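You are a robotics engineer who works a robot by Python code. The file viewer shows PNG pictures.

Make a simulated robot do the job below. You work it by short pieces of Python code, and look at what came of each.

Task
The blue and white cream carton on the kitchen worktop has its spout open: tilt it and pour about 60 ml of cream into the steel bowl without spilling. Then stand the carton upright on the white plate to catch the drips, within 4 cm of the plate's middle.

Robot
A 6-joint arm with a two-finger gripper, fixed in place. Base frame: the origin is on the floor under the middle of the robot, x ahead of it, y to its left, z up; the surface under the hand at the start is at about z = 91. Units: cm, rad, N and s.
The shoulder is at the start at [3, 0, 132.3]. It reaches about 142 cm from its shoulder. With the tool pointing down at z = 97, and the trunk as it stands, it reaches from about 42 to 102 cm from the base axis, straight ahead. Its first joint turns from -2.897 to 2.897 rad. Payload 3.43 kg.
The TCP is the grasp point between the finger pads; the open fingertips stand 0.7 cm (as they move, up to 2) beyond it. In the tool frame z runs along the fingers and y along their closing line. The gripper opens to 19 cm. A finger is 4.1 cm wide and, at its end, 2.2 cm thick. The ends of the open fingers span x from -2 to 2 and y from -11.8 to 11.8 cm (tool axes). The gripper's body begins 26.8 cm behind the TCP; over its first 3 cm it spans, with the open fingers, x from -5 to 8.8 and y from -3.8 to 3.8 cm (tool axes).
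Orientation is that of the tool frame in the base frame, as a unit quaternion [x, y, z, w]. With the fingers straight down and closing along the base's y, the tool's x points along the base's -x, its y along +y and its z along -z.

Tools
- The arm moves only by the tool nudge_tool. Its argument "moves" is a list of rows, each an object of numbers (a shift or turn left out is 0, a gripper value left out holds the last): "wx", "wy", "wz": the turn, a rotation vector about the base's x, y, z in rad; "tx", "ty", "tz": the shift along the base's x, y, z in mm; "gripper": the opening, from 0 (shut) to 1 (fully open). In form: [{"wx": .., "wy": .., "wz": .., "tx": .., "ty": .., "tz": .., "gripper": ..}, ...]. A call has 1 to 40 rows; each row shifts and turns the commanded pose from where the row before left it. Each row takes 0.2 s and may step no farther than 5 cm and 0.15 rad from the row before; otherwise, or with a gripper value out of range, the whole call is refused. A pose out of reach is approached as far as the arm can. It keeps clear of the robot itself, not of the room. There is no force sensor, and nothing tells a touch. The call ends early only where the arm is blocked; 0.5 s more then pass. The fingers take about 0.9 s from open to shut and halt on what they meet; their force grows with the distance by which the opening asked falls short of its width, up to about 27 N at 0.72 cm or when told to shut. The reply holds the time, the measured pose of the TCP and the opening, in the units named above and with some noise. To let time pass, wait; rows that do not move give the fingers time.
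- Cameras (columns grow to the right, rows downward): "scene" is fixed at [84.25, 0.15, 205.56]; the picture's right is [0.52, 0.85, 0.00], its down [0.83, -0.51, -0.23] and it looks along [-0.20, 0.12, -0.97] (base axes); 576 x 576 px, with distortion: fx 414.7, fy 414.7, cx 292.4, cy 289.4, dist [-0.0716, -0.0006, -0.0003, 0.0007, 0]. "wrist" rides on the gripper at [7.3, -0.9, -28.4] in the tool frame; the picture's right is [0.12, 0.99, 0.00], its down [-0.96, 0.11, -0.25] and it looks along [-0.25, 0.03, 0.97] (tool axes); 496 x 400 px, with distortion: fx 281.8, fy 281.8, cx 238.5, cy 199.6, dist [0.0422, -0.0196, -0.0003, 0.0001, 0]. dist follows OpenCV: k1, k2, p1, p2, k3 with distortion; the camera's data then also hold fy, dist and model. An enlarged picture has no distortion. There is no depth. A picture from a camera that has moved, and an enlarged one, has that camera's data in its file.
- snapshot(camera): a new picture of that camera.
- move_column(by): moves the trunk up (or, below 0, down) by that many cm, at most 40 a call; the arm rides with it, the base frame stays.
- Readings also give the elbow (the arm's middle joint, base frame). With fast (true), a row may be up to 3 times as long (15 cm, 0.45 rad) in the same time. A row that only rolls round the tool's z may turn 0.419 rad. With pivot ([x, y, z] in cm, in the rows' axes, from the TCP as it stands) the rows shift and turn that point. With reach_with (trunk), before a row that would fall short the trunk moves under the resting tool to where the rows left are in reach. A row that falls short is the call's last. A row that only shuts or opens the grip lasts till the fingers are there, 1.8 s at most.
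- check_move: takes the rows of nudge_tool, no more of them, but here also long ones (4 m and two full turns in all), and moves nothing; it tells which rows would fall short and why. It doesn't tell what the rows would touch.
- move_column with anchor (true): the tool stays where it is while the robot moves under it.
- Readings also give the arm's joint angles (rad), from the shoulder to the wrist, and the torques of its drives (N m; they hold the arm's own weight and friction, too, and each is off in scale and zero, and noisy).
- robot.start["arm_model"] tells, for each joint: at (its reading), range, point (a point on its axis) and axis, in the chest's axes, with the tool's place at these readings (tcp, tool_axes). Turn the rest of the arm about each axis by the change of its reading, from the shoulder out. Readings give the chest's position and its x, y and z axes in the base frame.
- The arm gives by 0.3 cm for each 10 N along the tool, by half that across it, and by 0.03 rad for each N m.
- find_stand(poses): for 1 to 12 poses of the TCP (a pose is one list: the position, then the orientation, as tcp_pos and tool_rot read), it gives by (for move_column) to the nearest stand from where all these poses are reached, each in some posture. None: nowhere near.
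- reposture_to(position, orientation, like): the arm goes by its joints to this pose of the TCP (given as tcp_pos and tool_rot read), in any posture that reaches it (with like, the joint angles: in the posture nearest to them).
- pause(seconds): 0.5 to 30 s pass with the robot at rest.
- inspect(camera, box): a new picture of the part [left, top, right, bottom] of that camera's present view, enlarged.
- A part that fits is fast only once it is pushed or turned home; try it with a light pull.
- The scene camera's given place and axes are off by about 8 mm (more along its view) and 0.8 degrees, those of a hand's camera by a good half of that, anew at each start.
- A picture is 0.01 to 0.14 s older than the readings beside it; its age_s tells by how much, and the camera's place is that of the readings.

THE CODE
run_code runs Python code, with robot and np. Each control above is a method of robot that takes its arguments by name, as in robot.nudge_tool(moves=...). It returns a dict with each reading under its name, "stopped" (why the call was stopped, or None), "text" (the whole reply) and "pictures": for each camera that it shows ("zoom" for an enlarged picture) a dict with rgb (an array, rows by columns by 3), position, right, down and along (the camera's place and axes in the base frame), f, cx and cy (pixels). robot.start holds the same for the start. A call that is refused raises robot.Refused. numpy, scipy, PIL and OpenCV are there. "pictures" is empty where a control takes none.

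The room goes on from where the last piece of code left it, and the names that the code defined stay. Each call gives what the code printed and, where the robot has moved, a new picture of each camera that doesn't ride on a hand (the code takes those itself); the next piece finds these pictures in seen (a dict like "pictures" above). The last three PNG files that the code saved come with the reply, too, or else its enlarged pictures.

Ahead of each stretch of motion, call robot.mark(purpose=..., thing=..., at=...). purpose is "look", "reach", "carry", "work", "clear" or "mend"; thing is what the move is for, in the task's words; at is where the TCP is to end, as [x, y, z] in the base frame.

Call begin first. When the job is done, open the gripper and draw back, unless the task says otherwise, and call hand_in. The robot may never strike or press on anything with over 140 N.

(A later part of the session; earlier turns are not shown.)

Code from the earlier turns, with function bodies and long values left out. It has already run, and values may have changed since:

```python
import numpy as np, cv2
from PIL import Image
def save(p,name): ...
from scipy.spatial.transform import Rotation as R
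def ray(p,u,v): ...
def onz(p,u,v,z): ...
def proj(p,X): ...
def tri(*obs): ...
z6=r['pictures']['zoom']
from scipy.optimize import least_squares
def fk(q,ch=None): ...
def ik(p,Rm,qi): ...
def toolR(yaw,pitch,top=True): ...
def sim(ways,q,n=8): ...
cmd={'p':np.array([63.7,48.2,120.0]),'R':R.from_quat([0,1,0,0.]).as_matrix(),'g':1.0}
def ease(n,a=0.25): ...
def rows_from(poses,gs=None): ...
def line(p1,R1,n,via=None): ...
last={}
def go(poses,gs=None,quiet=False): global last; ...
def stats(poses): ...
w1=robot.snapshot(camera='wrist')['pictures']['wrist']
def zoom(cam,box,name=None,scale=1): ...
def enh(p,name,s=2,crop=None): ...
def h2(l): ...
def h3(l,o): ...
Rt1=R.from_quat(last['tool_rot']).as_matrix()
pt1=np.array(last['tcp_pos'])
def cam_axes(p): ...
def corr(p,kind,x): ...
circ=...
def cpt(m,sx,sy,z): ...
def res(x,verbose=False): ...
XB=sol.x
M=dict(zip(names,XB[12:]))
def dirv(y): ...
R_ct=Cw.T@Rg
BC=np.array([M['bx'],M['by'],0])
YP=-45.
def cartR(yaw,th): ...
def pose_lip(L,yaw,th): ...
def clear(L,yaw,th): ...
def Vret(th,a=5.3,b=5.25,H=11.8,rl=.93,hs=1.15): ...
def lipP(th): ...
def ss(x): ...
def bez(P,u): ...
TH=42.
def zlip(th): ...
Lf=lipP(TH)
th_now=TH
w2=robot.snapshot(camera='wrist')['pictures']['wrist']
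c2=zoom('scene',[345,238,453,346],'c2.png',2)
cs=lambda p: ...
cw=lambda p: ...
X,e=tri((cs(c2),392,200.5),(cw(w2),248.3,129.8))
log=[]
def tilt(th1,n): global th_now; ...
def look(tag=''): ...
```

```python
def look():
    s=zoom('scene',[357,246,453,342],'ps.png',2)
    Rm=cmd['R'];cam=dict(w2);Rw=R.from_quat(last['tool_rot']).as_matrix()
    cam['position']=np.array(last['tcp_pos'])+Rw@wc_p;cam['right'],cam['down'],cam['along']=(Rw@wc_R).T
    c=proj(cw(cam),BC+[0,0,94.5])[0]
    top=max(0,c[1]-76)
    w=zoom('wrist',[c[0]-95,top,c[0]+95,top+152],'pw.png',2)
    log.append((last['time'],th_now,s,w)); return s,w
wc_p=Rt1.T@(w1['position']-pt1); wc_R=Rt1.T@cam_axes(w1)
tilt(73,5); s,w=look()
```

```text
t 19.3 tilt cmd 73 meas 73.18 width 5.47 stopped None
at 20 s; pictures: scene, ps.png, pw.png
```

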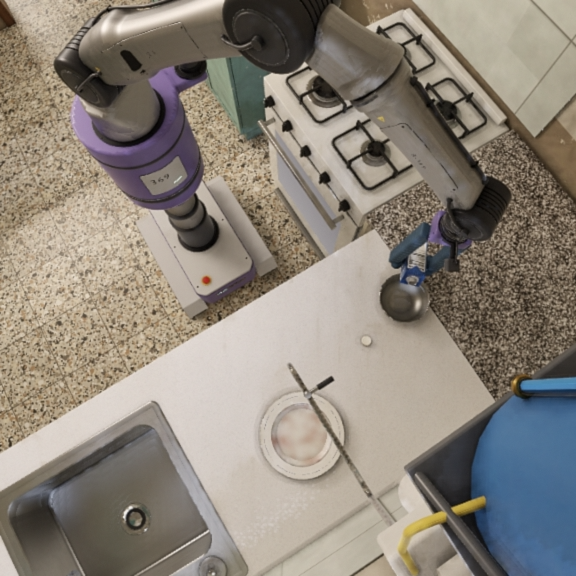

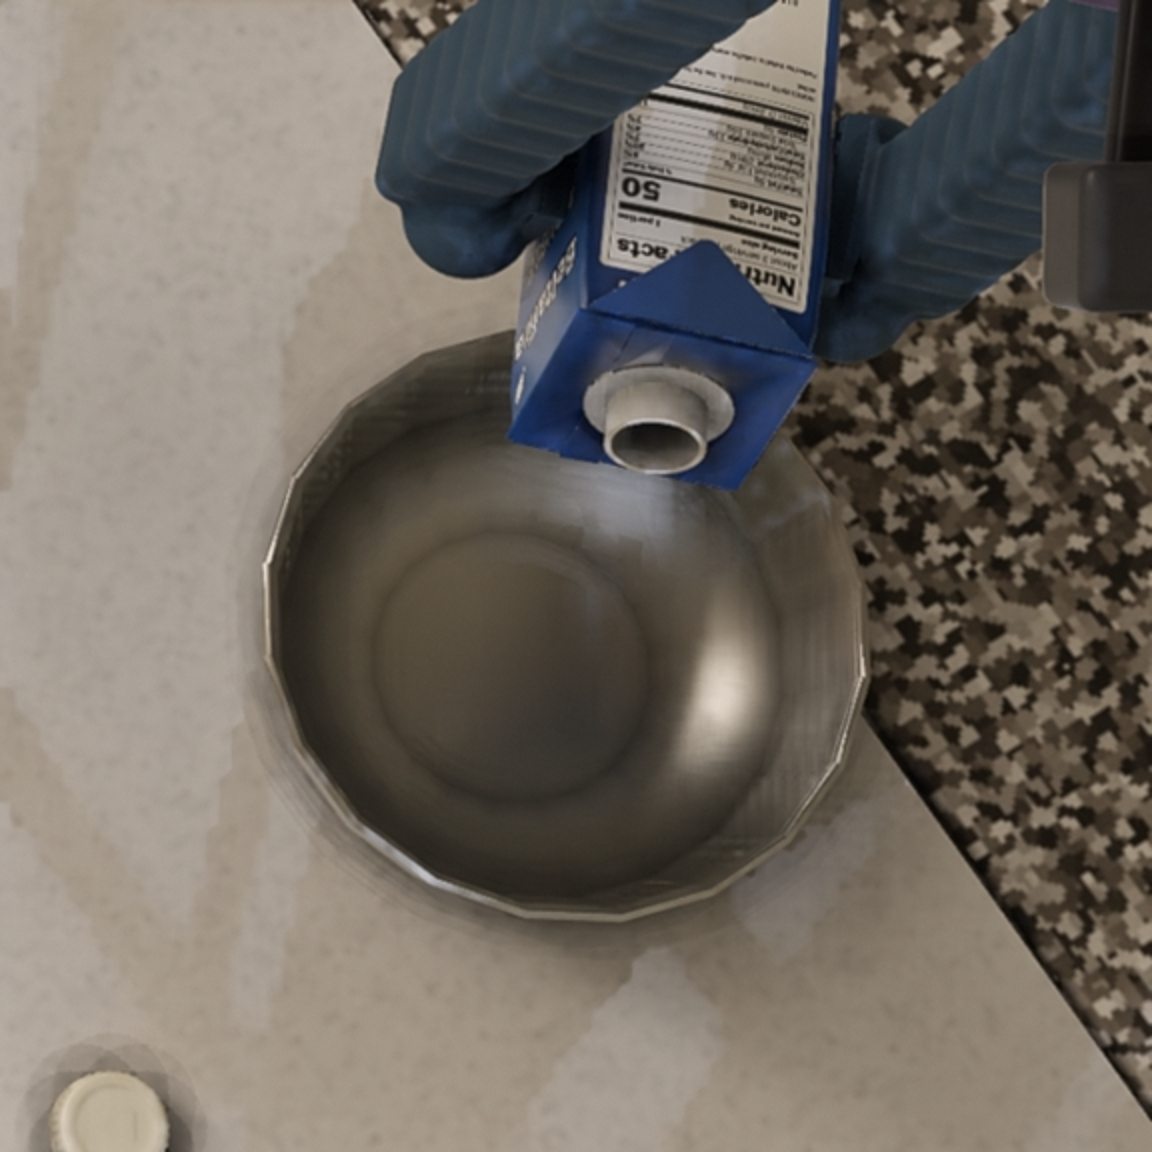

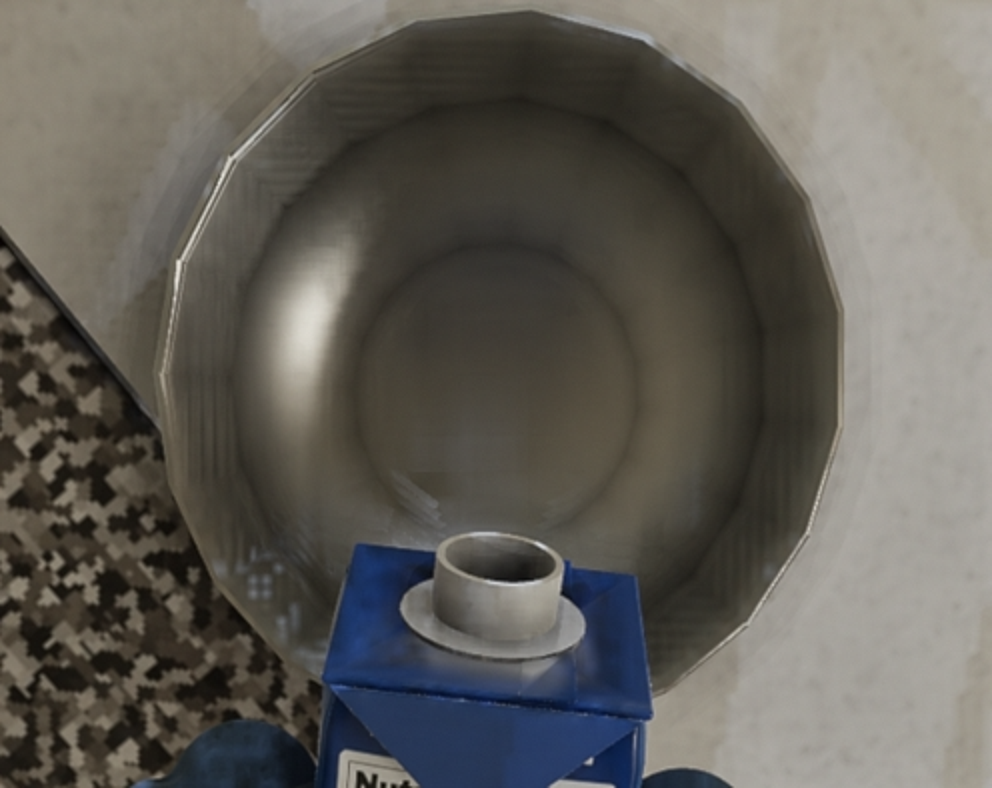

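```python
tilt(77.5,4); s,w=look()
```

```text
t 21.3 tilt cmd 77.5 meas 77.67 width 5.47 stopped None
at 22 s; pictures: scene, ps.png, pw.png
```

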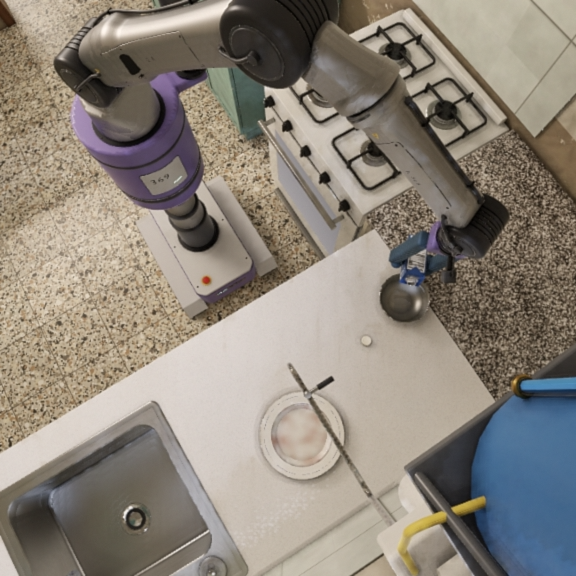

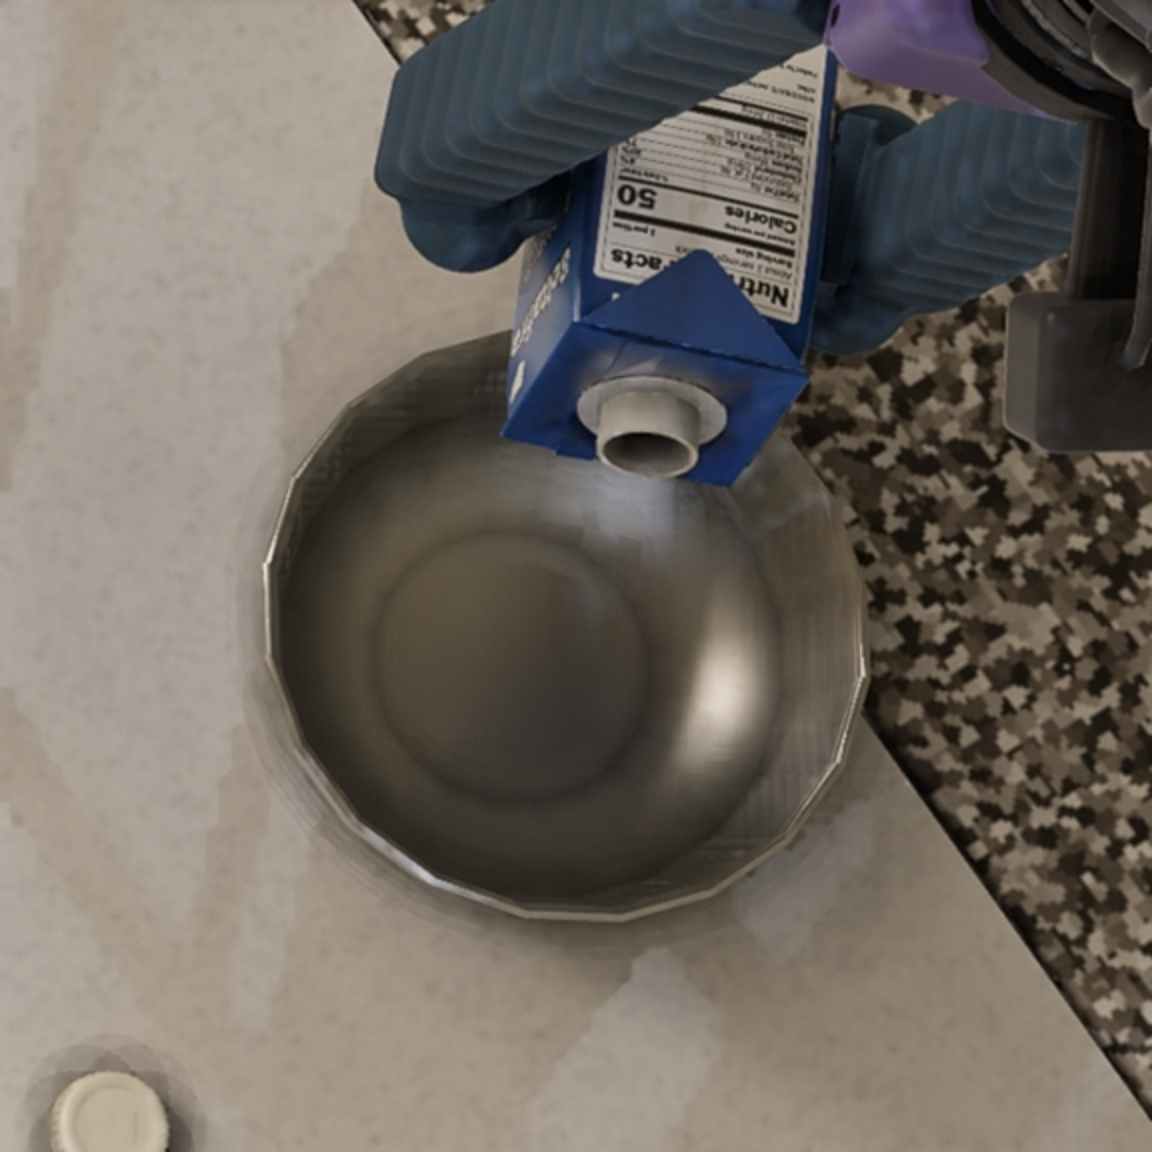

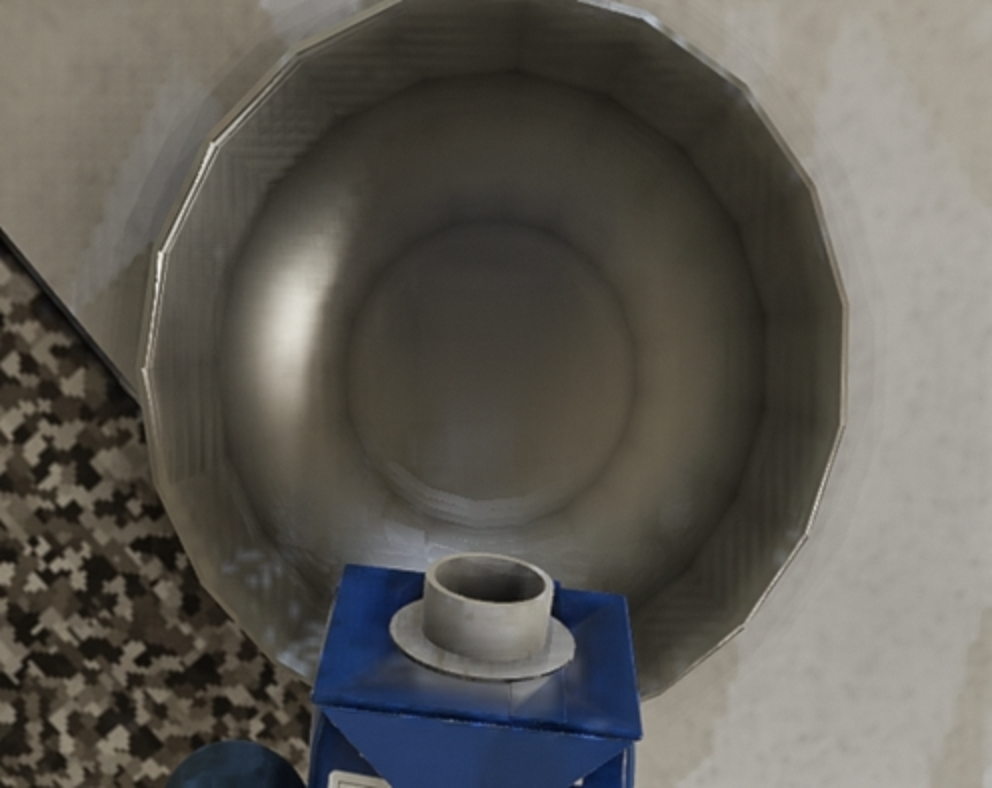

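```python
from scipy.ndimage import map_coordinates,gaussian_filter,gaussian_filter1d
NS=20
def polyr(r,a,ph): # radius of a 20-gon with corner radius r at the angle a
    d=(a-ph)%(2*np.pi/NS)-np.pi/NS
    return r*np.cos(np.pi/NS)/np.cos(d)
def ringpts(c,r,z,a,ph):
    rr=polyr(r,a,ph);return np.stack([c[0]+rr*np.cos(a),c[1]+rr*np.sin(a),np.full_like(a,z)],1)
def adj(p,x):
    q=dict(p);A=cam_axes(p);A2=A@R.from_rotvec(np.radians([x[0],x[1],x[2]])).as_matrix()
    q['right'],q['down'],q['along']=A2.T;q['position']=np.asarray(p['position'])+A@np.array(x[3:6]);return q
def onz_v(p,uv,z):
    uv=np.asarray(uv,float);x=(uv[:,0]-p['cx'])/p['f'];y=(uv[:,1]-p['cy'])/p['f']
    d=x[:,None]*p['right']+y[:,None]*p['down']+p['along'];o=np.asarray(p['position'])
    return o+d*((z-o[2])/d[:,2])[:,None]
# rim corners (outer edge), picked in the pictures
rimv={
 'scene':(cs(log[3][2]),h2([(263,565),(292,478),(347,405),(421,353),(265,658),(433,890),(524,917),(623,922),(715,897),(790,843),(842,765),(868,675),(864,580)])),
 'w0':(cw(z6),circ['rim'][1][2]),
 'w58':(cw(log[0][3]),h2([(412,20),(532,11),(650,41),(745,103),(820,195),(864,305),(870,425),(842,540),(782,638),(304,68),(216,147),(156,252),(129,368)])),
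 'w67':(cw(log[1][3]),h2([(206,45),(144,158),(118,286),(856,88),(902,216),(904,346),(871,472),(803,578)])),
 'w73':(cw(log[2][3]),h2([(418,21),(536,9),(648,36),(742,101),(810,197),(845,309),(843,428),(812,538),(749,629),(312,73),(227,155),(173,262),(155,376)])),
 'w77':(cw(log[3][3]),h2([(655,17),(748,84),(815,184),(849,302),(847,425),(811,540),(745,631),(296,53),(209,141),(154,252),(138,371)]))}
for k,(p,l) in rimv.items():
    X=onz_v(p,l,96.32)[:,:2]-BC[:2];print(k,np.degrees(np.arctan2(X[:,1],X[:,0]))%18,np.linalg.norm(X,axis=1))
```

```text
scene [11.03 10.98 10.82 11.01 10.95 11.21 10.48 10.9  10.93 10.8  11.27 11.78
 12.26] [7.01 7.   7.   7.05 6.99 7.07 6.95 6.97 7.   6.97 6.89 6.91 6.95]
w0 [10.66 10.63 10.22 10.46 10.79  9.6  11.1  10.7  11.11 11.17 10.95  9.95
 10.55 10.8  11.06 11.31 11.01 10.95] [6.95 6.93 6.91 6.99 6.92 6.86 6.96 6.87 6.93 6.94 6.96 6.97 6.96 6.92
 6.97 7.01 6.94 6.88]
w58 [10.29 10.14  9.83 10.87 11.15 11.49 11.5  11.59 12.02 10.16 10.11 10.54
 10.75] [7.03 7.05 7.08 7.08 7.08 7.09 7.05 7.04 7.02 6.97 6.93 6.89 6.9 ]
w67 [ 9.88  9.96 10.4  11.39 11.22 11.74 11.86 12.13] [6.81 6.8  6.82 7.16 7.19 7.15 7.17 7.14]
w73 [ 9.56  9.41  9.94 10.83 11.35 11.83 11.71 11.74 11.72  9.66  9.78 10.21
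 10.27] [6.94 7.   7.09 7.12 7.11 7.1  7.03 7.06 6.99 6.89 6.89 6.87 6.85]
w77 [ 8.77 10.37 11.27 11.64 11.56 11.24 11.4   9.79  9.96 10.29 10.41] [7.06 7.12 7.1  7.08 7.08 7.09 7.03 6.88 6.88 6.89 6.86]
at 22 s; pictures: none, as the robot has not moved
```

```python
keys=list(rimv)
def corner_res(p,l,c,r,z,ph):
    X=onz_v(p,l,z)[:,:2]-c;a=np.arctan2(X[:,1],X[:,0]);k=np.round((a-ph)/(2*np.pi/NS));a2=ph+k*2*np.pi/NS
    return (X-r*np.stack([np.cos(a2),np.sin(a2)],1)).ravel()
def fit_rim(p,l,c,r,z,ph):
    f=lambda x:np.r_[corner_res(adj(p,x),l,c,r,z,ph)/.03,x[:3]/.3,x[3:]/.12]
    return adj(p,least_squares(f,np.zeros(6)).x)
PH=np.radians(10.9)
cams={k:fit_rim(p,l,BC[:2],6.98,96.32,PH) for k,(p,l) in rimv.items()}
def valley(p,r,z,span=.35):
    g=gaussian_filter(p['rgb'].astype(float).mean(2),1.0);out=[]
    ds=np.linspace(-span-.3,span+.3,131)
    for a in np.arange(0,2*np.pi,np.radians(6)):
        prof=0;ok=True
        for da in np.radians([-2,-1,0,1,2]):
            X=np.array([ringpts(BC,r+d,z,np.array([a+da]),PH)[0] for d in ds]) if False else np.stack([BC[0]+polyr(r+ds,a+da,PH)*np.cos(a+da),BC[1]+polyr(r+ds,a+da,PH)*np.sin(a+da),np.full_like(ds,z)],1)
            uv=proj(p,X)
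            if uv.min()<2 or uv[:,0].max()>g.shape[1]-3 or uv[:,1].max()>g.shape[0]-3: ok=False;break
            col=p['rgb'][uv[:,1].astype(int),uv[:,0].astype(int)].astype(int)
            if (col[:,2]-col[:,0]).max()>18: ok=False;break
            prof=prof+np.log(map_coordinates(g,[uv[:,1],uv[:,0]],order=1))/5
        if not ok: continue
        d2=gaussian_filter1d(prof,8,order=2);m=np.abs(ds)<=span;i=np.argmax(np.where(m,d2,-9))
        if abs(ds[i])<span-.02: out.append(proj(p,ringpts(BC,r+ds[i],z,np.array([a]),PH))[0])
    return np.array(out)
vp={k:{'bot':valley(p,3.3,91.45),'mid':valley(p,5.88,93.45)} for k,p in cams.items()}
def ring_res(p,uv,c,r,z,ph):
    X=onz_v(p,uv,z)[:,:2]-c;a=np.arctan2(X[:,1],X[:,0]);return np.linalg.norm(X,axis=1)-polyr(r,a,ph)
def rb(x):
    c=x[:2];ph=x[2];out=[]
    for i,k in enumerate(keys):
        y=x[9+6*i:15+6*i];p=adj(rimv[k][0],y)
        out+=[corner_res(p,rimv[k][1],c,x[3],x[4],ph)/.03,ring_res(p,vp[k]['bot'],c,x[5],x[6],ph)/.06,ring_res(p,vp[k]['mid'],c,x[7],x[8],ph)/.06,y[:3]/.3,y[3:]/.15]
    return np.concatenate(out)
s2=least_squares(rb,np.r_[BC[:2],PH,6.98,96.32,3.3,91.45,5.88,93.45,np.zeros(6*len(keys))],loss='cauchy')
x=s2.x;BW=x[:9].copy();print(np.round(BW,3).tolist());print(x[9:].reshape(-1,6))
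cams={k:adj(rimv[k][0],x[9+6*i:15+6*i]) for i,k in enumerate(keys)}
for k in keys:
    print(k,[ (len(vp[k][n]),round(float(np.median(np.abs(ring_res(cams[k],vp[k][n],x[:2],x[j],x[j+1],x[2])))),3)) for n,j in(('bot',5),('mid',7))])
def overlay(p,rings,name,pts=None):
    im=cv2.resize(p['rgb'],None,fx=2,fy=2,interpolation=cv2.INTER_CUBIC)
    for r,z in rings:
        uv=proj(p,ringpts(BW[:2],r,z,BW[2]+np.arange(NS)*2*np.pi/NS,BW[2]))*2+.5
        for u in uv: cv2.circle(im,(int(round(u[0])),int(round(u[1]))),2,(255,0,0),-1)
    if pts is not None:
        for u in pts*2+.5: cv2.circle(im,(int(round(u[0])),int(round(u[1]))),1,(0,255,0),-1)
    Image.fromarray(im).save(name)
rings=[(BW[3],BW[4]),(BW[5],BW[6]),(BW[7],BW[8])]
for k in('scene','w77','w0'): overlay(cams[k],rings,k+'.png',np.r_[vp[k]['bot'],vp[k]['mid']])
```

```text
[79.528, 38.098, 0.194, 6.645, 97.864, 3.145, 93.333, 5.567, 95.142]
[[ 0.11  0.55 -0.16  0.08 -0.07  4.5 ]
 [-0.42 -0.01 -0.31 -0.86 -0.08  1.  ]
 [-0.1   0.84  0.12 -0.05 -0.27  0.08]
 [ 0.07  0.53  0.11  0.03  0.01  0.05]
 [-0.46  0.67  0.13  0.01 -0.03 -0.15]
 [-0.43  0.71  0.12 -0.    0.04 -0.08]]
scene [(60, 0.009), (51, 0.017)]
w0 [(60, 0.01), (60, 0.027)]
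w58 [(32, 0.006), (43, 0.014)]
w67 [(48, 0.008), (34, 0.011)]
w73 [(57, 0.008), (46, 0.016)]
w77 [(60, 0.007), (51, 0.016)]
at 22 s; pictures: scene.png, w77.png, w0.png
```

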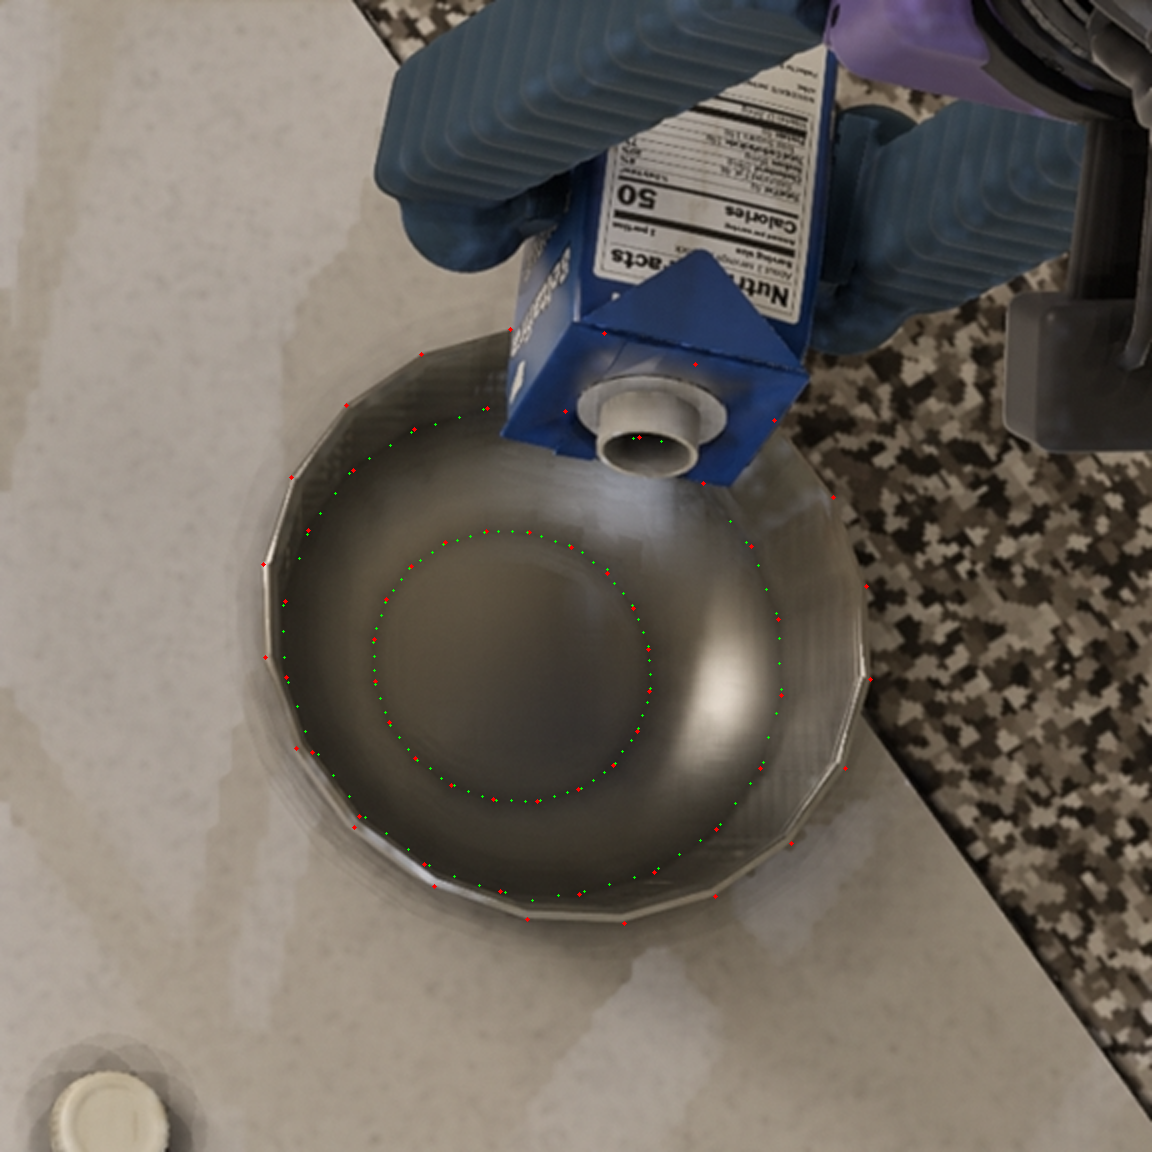

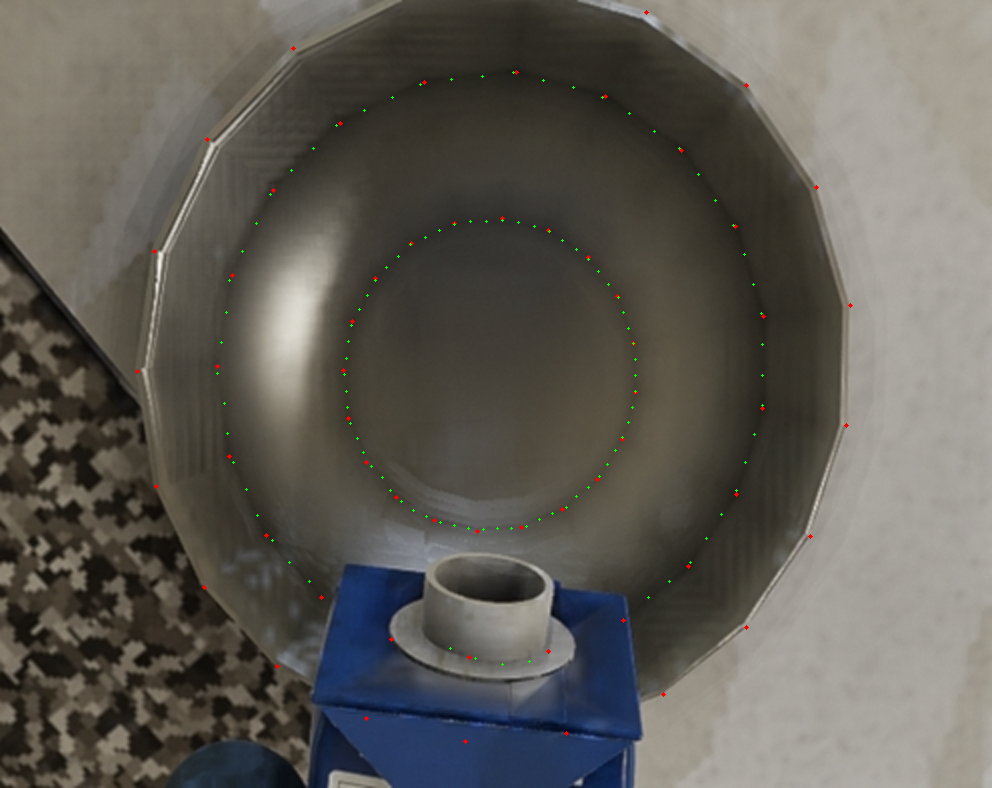

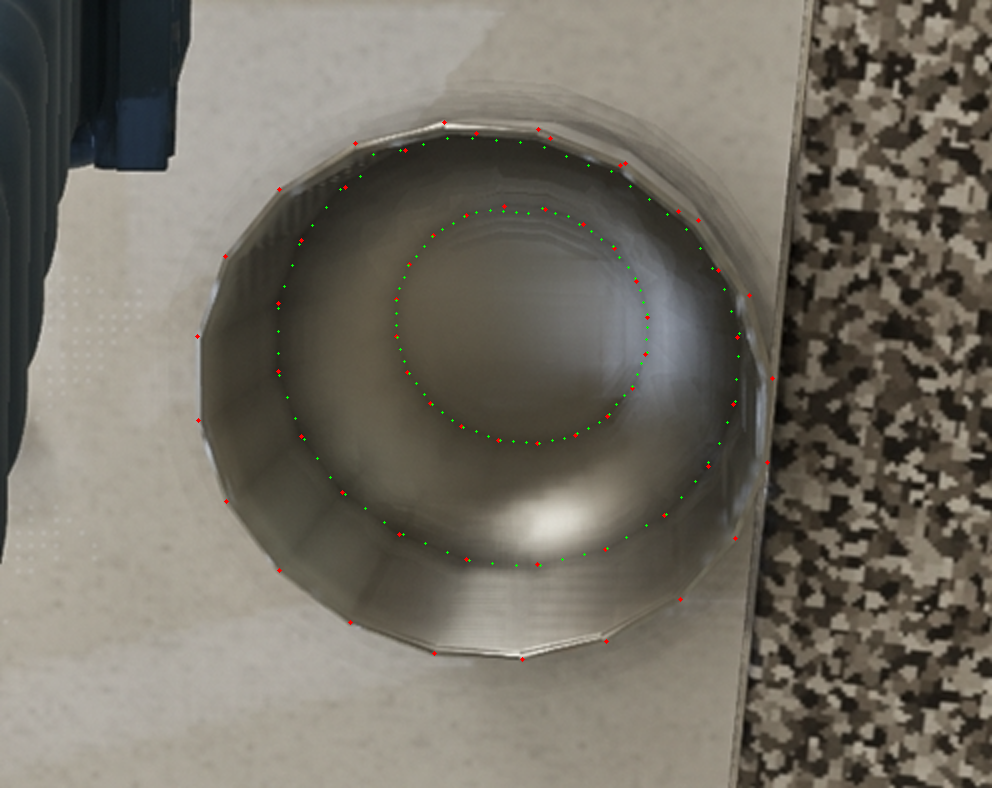

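```python
def rb2(y):
    x=np.r_[y[:3],6.99,96.32,y[3:]];return rb(x)
s2=least_squares(rb2,np.r_[BC[:2],PH,3.3,91.5,5.86,93.45,np.zeros(6*len(keys))],loss='soft_l1')
x=np.r_[s2.x[:3],6.99,96.32,s2.x[3:]];BW=x[:9].copy();print(np.round(BW,3).tolist())
cams={k:adj(rimv[k][0],x[9+6*i:15+6*i]) for i,k in enumerate(keys)};XS=x[9:15].copy();XW=x[-6:].copy()
SL=(BW[7]-BW[5])/(BW[8]-BW[6])
def Vh(h): r=BW[5]+SL*h; return np.pi/3*h*(BW[5]**2+BW[5]*r+r*r)*.992
print(SL,[(round(h,1),round(BW[5]+SL*h,2),round(Vh(h),1)) for h in np.arange(.2,1.6,.1)])
tilt(81.5,4); s,w=look()
```

```text
[79.592, 38.191, 0.193, 6.99, 96.32, 3.313, 91.472, 5.857, 93.44]
1.2925321560122713 [(np.float64(0.2), np.float64(3.57), np.float64(7.4)), (np.float64(0.3), np.float64(3.7), np.float64(11.5)), (np.float64(0.4), np.float64(3.83), np.float64(15.9)), (np.float64(0.5), np.float64(3.96), np.float64(20.7)), (np.float64(0.6), np.float64(4.09), np.float64(25.7)), (np.float64(0.7), np.float64(4.22), np.float64(31.1)), (np.float64(0.8), np.float64(4.35), np.float64(36.8)), (np.float64(0.9), np.float64(4.48), np.float64(42.9)), (np.float64(1.0), np.float64(4.61), np.float64(49.3)), (np.float64(1.1), np.float64(4.73), np.float64(56.1)), (np.float64(1.2), np.float64(4.86), np.float64(63.3)), (np.float64(1.3), np.float64(4.99), np.float64(70.8)), (np.float64(1.4), np.float64(5.12), np.float64(78.8)), (np.float64(1.5), np.float64(5.25), np.float64(87.2))]
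t 23.2 tilt cmd 81.5 meas 81.6 width 5.47 stopped None
at 24 s; pictures: scene, ps.png, pw.png
```

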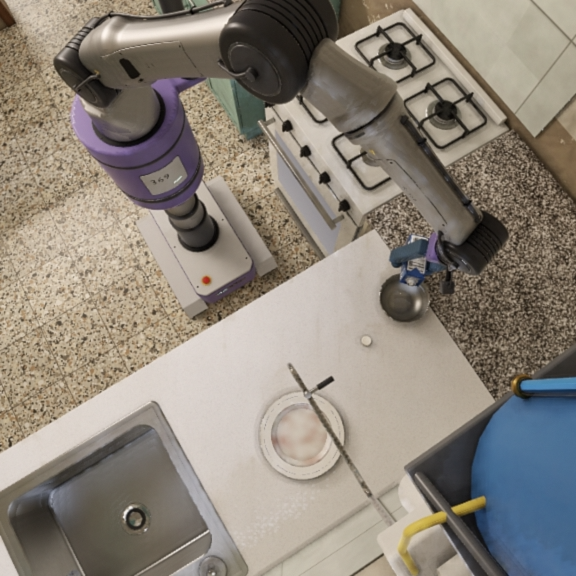

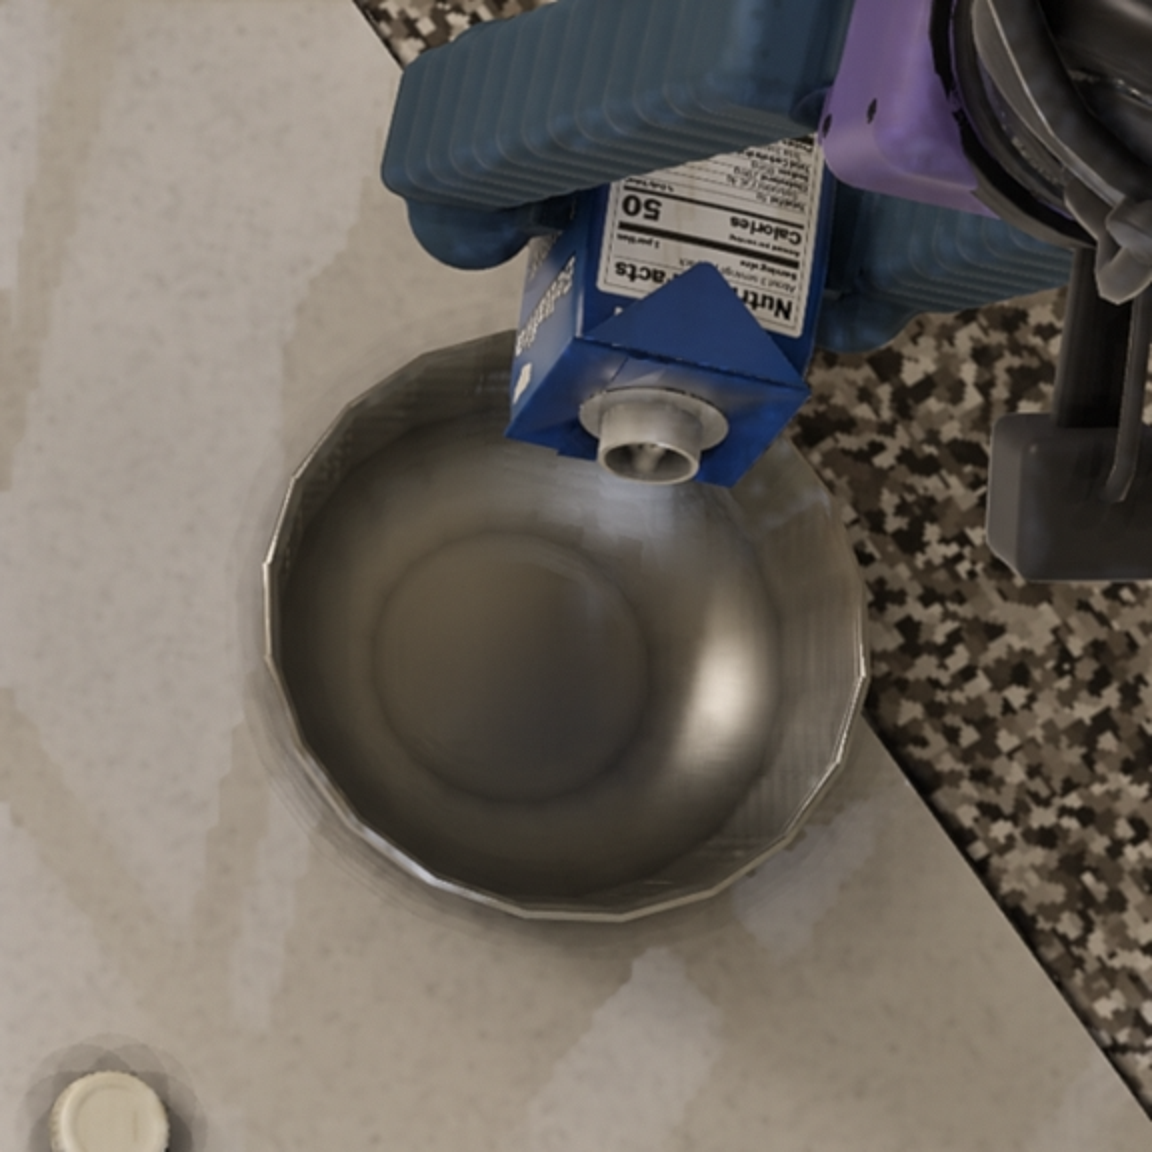

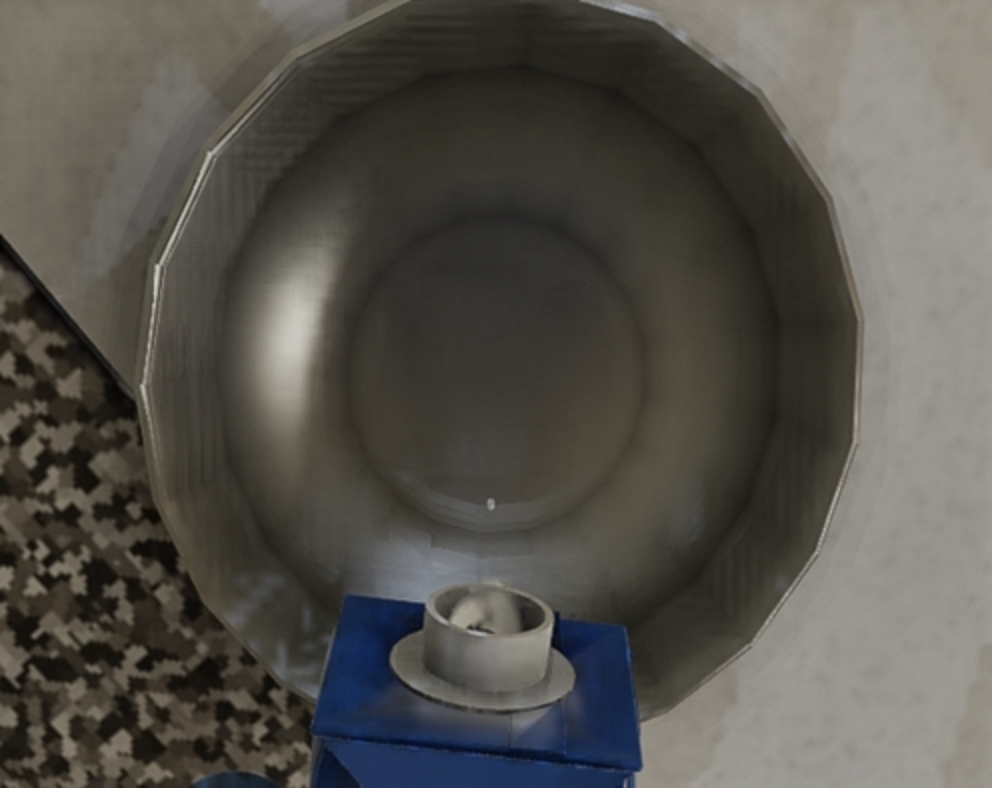

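```python
def look():
    s=zoom('scene',[357,246,453,342],'ps.png',2)
    cam=dict(w2);Rw=R.from_quat(last['tool_rot']).as_matrix()
    cam['position']=np.array(last['tcp_pos'])+Rw@wc_p;cam['right'],cam['down'],cam['along']=(Rw@wc_R).T
    c=proj(cw(cam),BC+[0,0,94.5])[0]
    top=max(0,c[1]-84)
    w=zoom('wrist',[c[0]-100,top,c[0]+100,top+160],'pw.png',2)
    log.append((last['time'],th_now,s,w)); return s,w
tilt(87,5); s,w=look()
```

```text
t 25.5 tilt cmd 87 meas 87.1 width 5.47 stopped None
at 26 s; pictures: scene, ps.png, pw.png
```

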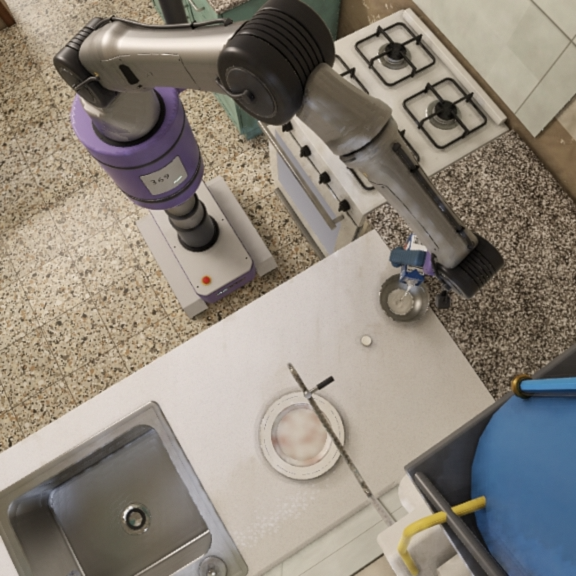

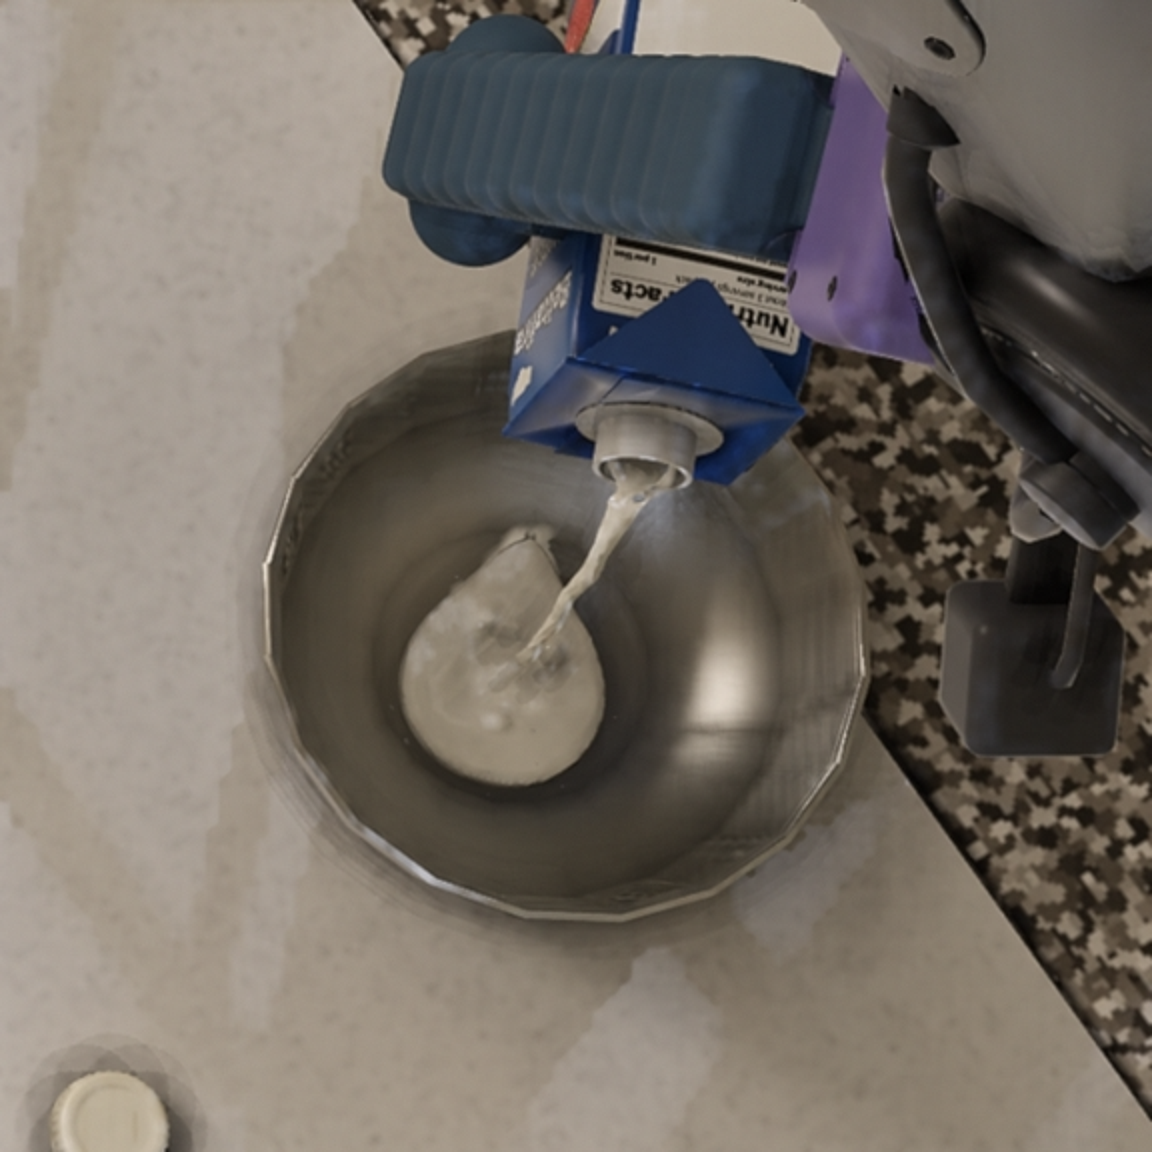

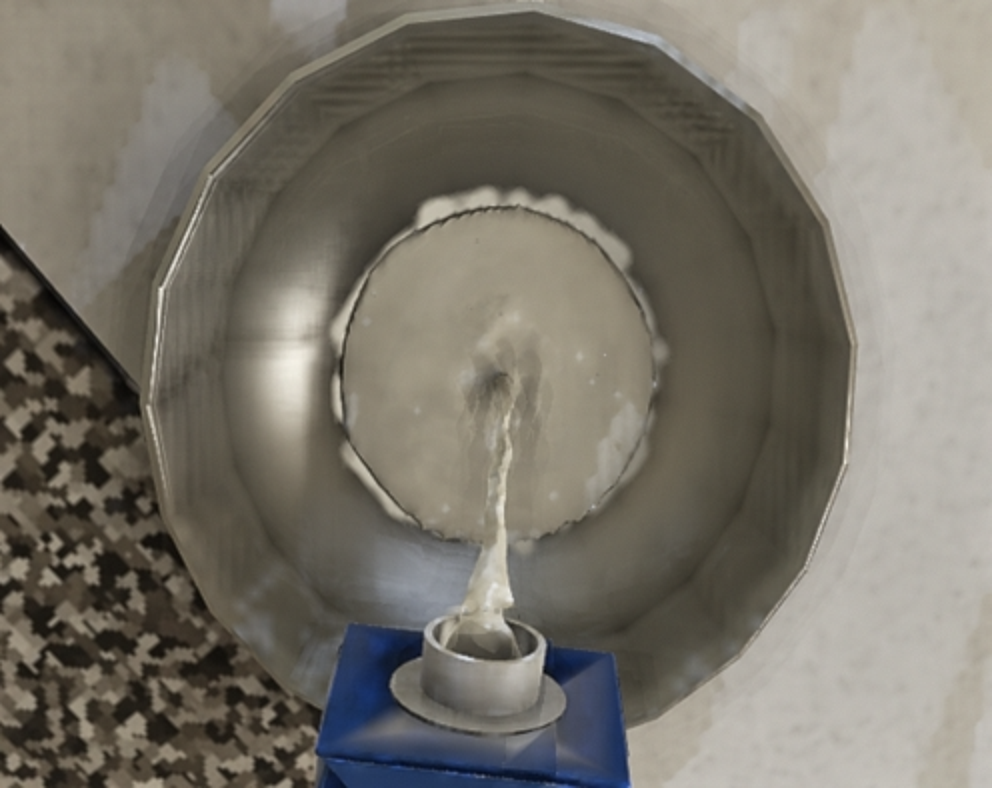

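```python
last=robot.pause(seconds=2.0); print(last['time']); s,w=look()
```

```text
31.2
at 32 s; pictures: scene, ps.png, pw.png
```

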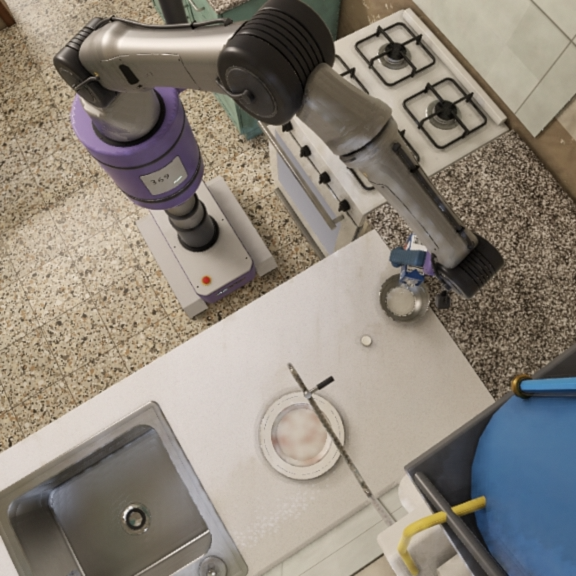

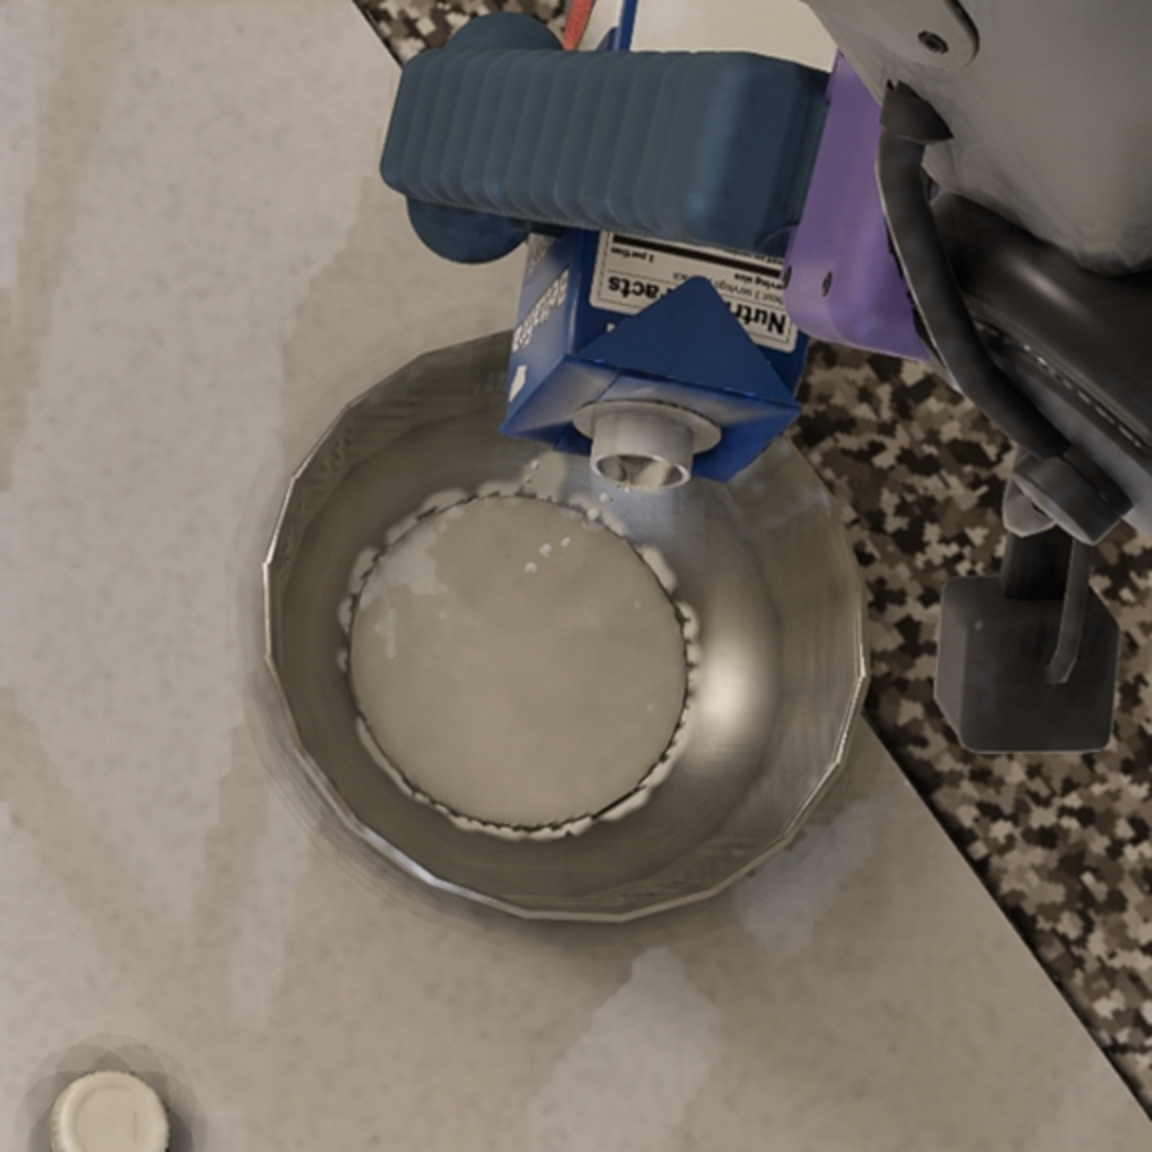

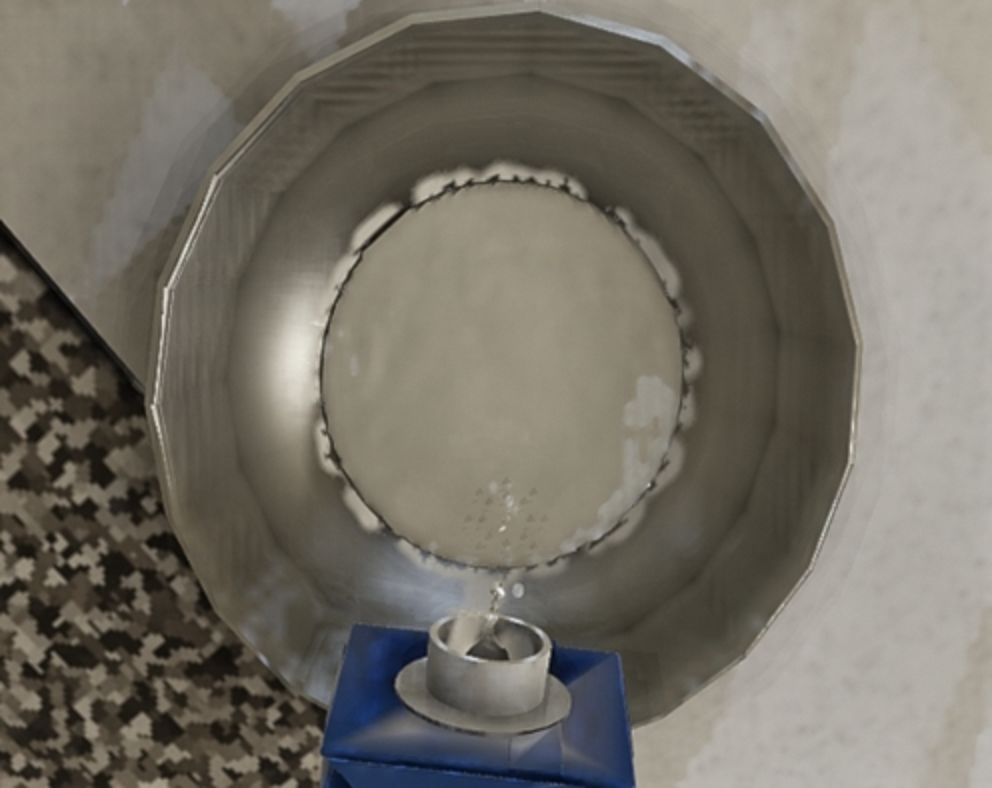

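```python
def edgepts(p,c,r,z,span=.3):
    g=gaussian_filter(p['rgb'].astype(float).mean(2),.6);out=[]
    ds=np.linspace(-span-.1,span+.1,161)
    for a in np.arange(0,2*np.pi,np.radians(4)):
        X=np.stack([c[0]+(r+ds)*np.cos(a),c[1]+(r+ds)*np.sin(a),np.full_like(ds,z)],1);uv=proj(p,X)
        col=p['rgb'][np.clip(uv[:,1].astype(int),0,g.shape[0]-1),np.clip(uv[:,0].astype(int),0,g.shape[1]-1)].astype(int)
        if (col[:,2]-col[:,0]).max()>25: continue
        prof=map_coordinates(g,[uv[:,1],uv[:,0]],order=1)
        d2=gaussian_filter1d(prof,6,order=2);m=np.abs(ds)<=span;i=np.argmax(np.where(m,d2,-9));out.append(uv[i])
    return np.array(out)
def pool(s,w,r):
    ps=adj(cs(s),XS);pw=adj(cw(w),XW);z=BW[6]+(r-BW[5])/SL
    us=edgepts(ps,BW[:2],r,z);uw=edgepts(pw,BW[:2],r,z,.4)
    f=lambda x:np.linalg.norm(onz_v(ps,us,x[1])[:,:2]-BW[:2],axis=1)-x[0]
    a=least_squares(f,[r,z],loss='cauchy',f_scale=.03).x
    f=lambda x:np.linalg.norm(onz_v(pw,uw,a[1])[:,:2]-x[1:],axis=1)-x[0]
    b=least_squares(f,[r,*BW[:2]],loss='cauchy',f_scale=.03).x
    rr=(a[0]+b[0])/2/.992;h=(rr-BW[5])/SL
    print('scene r %.3f h %.3f | wrist r %.3f | h from r %.3f  V(r) %.1f  V(h) %.1f'%(a[0],a[1]-BW[6],b[0],h,Vh(h),Vh(a[1]-BW[6])),b[1:]-BW[:2])
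    for p,u,n in((ps,us,'ps.png'),(pw,uw,'pw.png')):
        im=cv2.resize(p['rgb'],None,fx=2,fy=2,interpolation=cv2.INTER_CUBIC)
        for v in u*2+.5: cv2.circle(im,(int(round(v[0])),int(round(v[1]))),1,(255,0,0),-1)
        Image.fromarray(im).save(n)
    return Vh(h)
pool(s,w,4.05)
s,w=look(); pool(s,w,4.05)
```

```text
scene r 4.009 h 0.512 | wrist r 4.017 | h from r 0.567  V(r) 24.0  V(h) 21.2 [0.04 0.01]
scene r 4.111 h 0.511 | wrist r 4.136 | h from r 0.653  V(r) 28.5  V(h) 21.2 [ 0.02 -0.  ]
at 35 s; pictures: ps.png, pw.png
```

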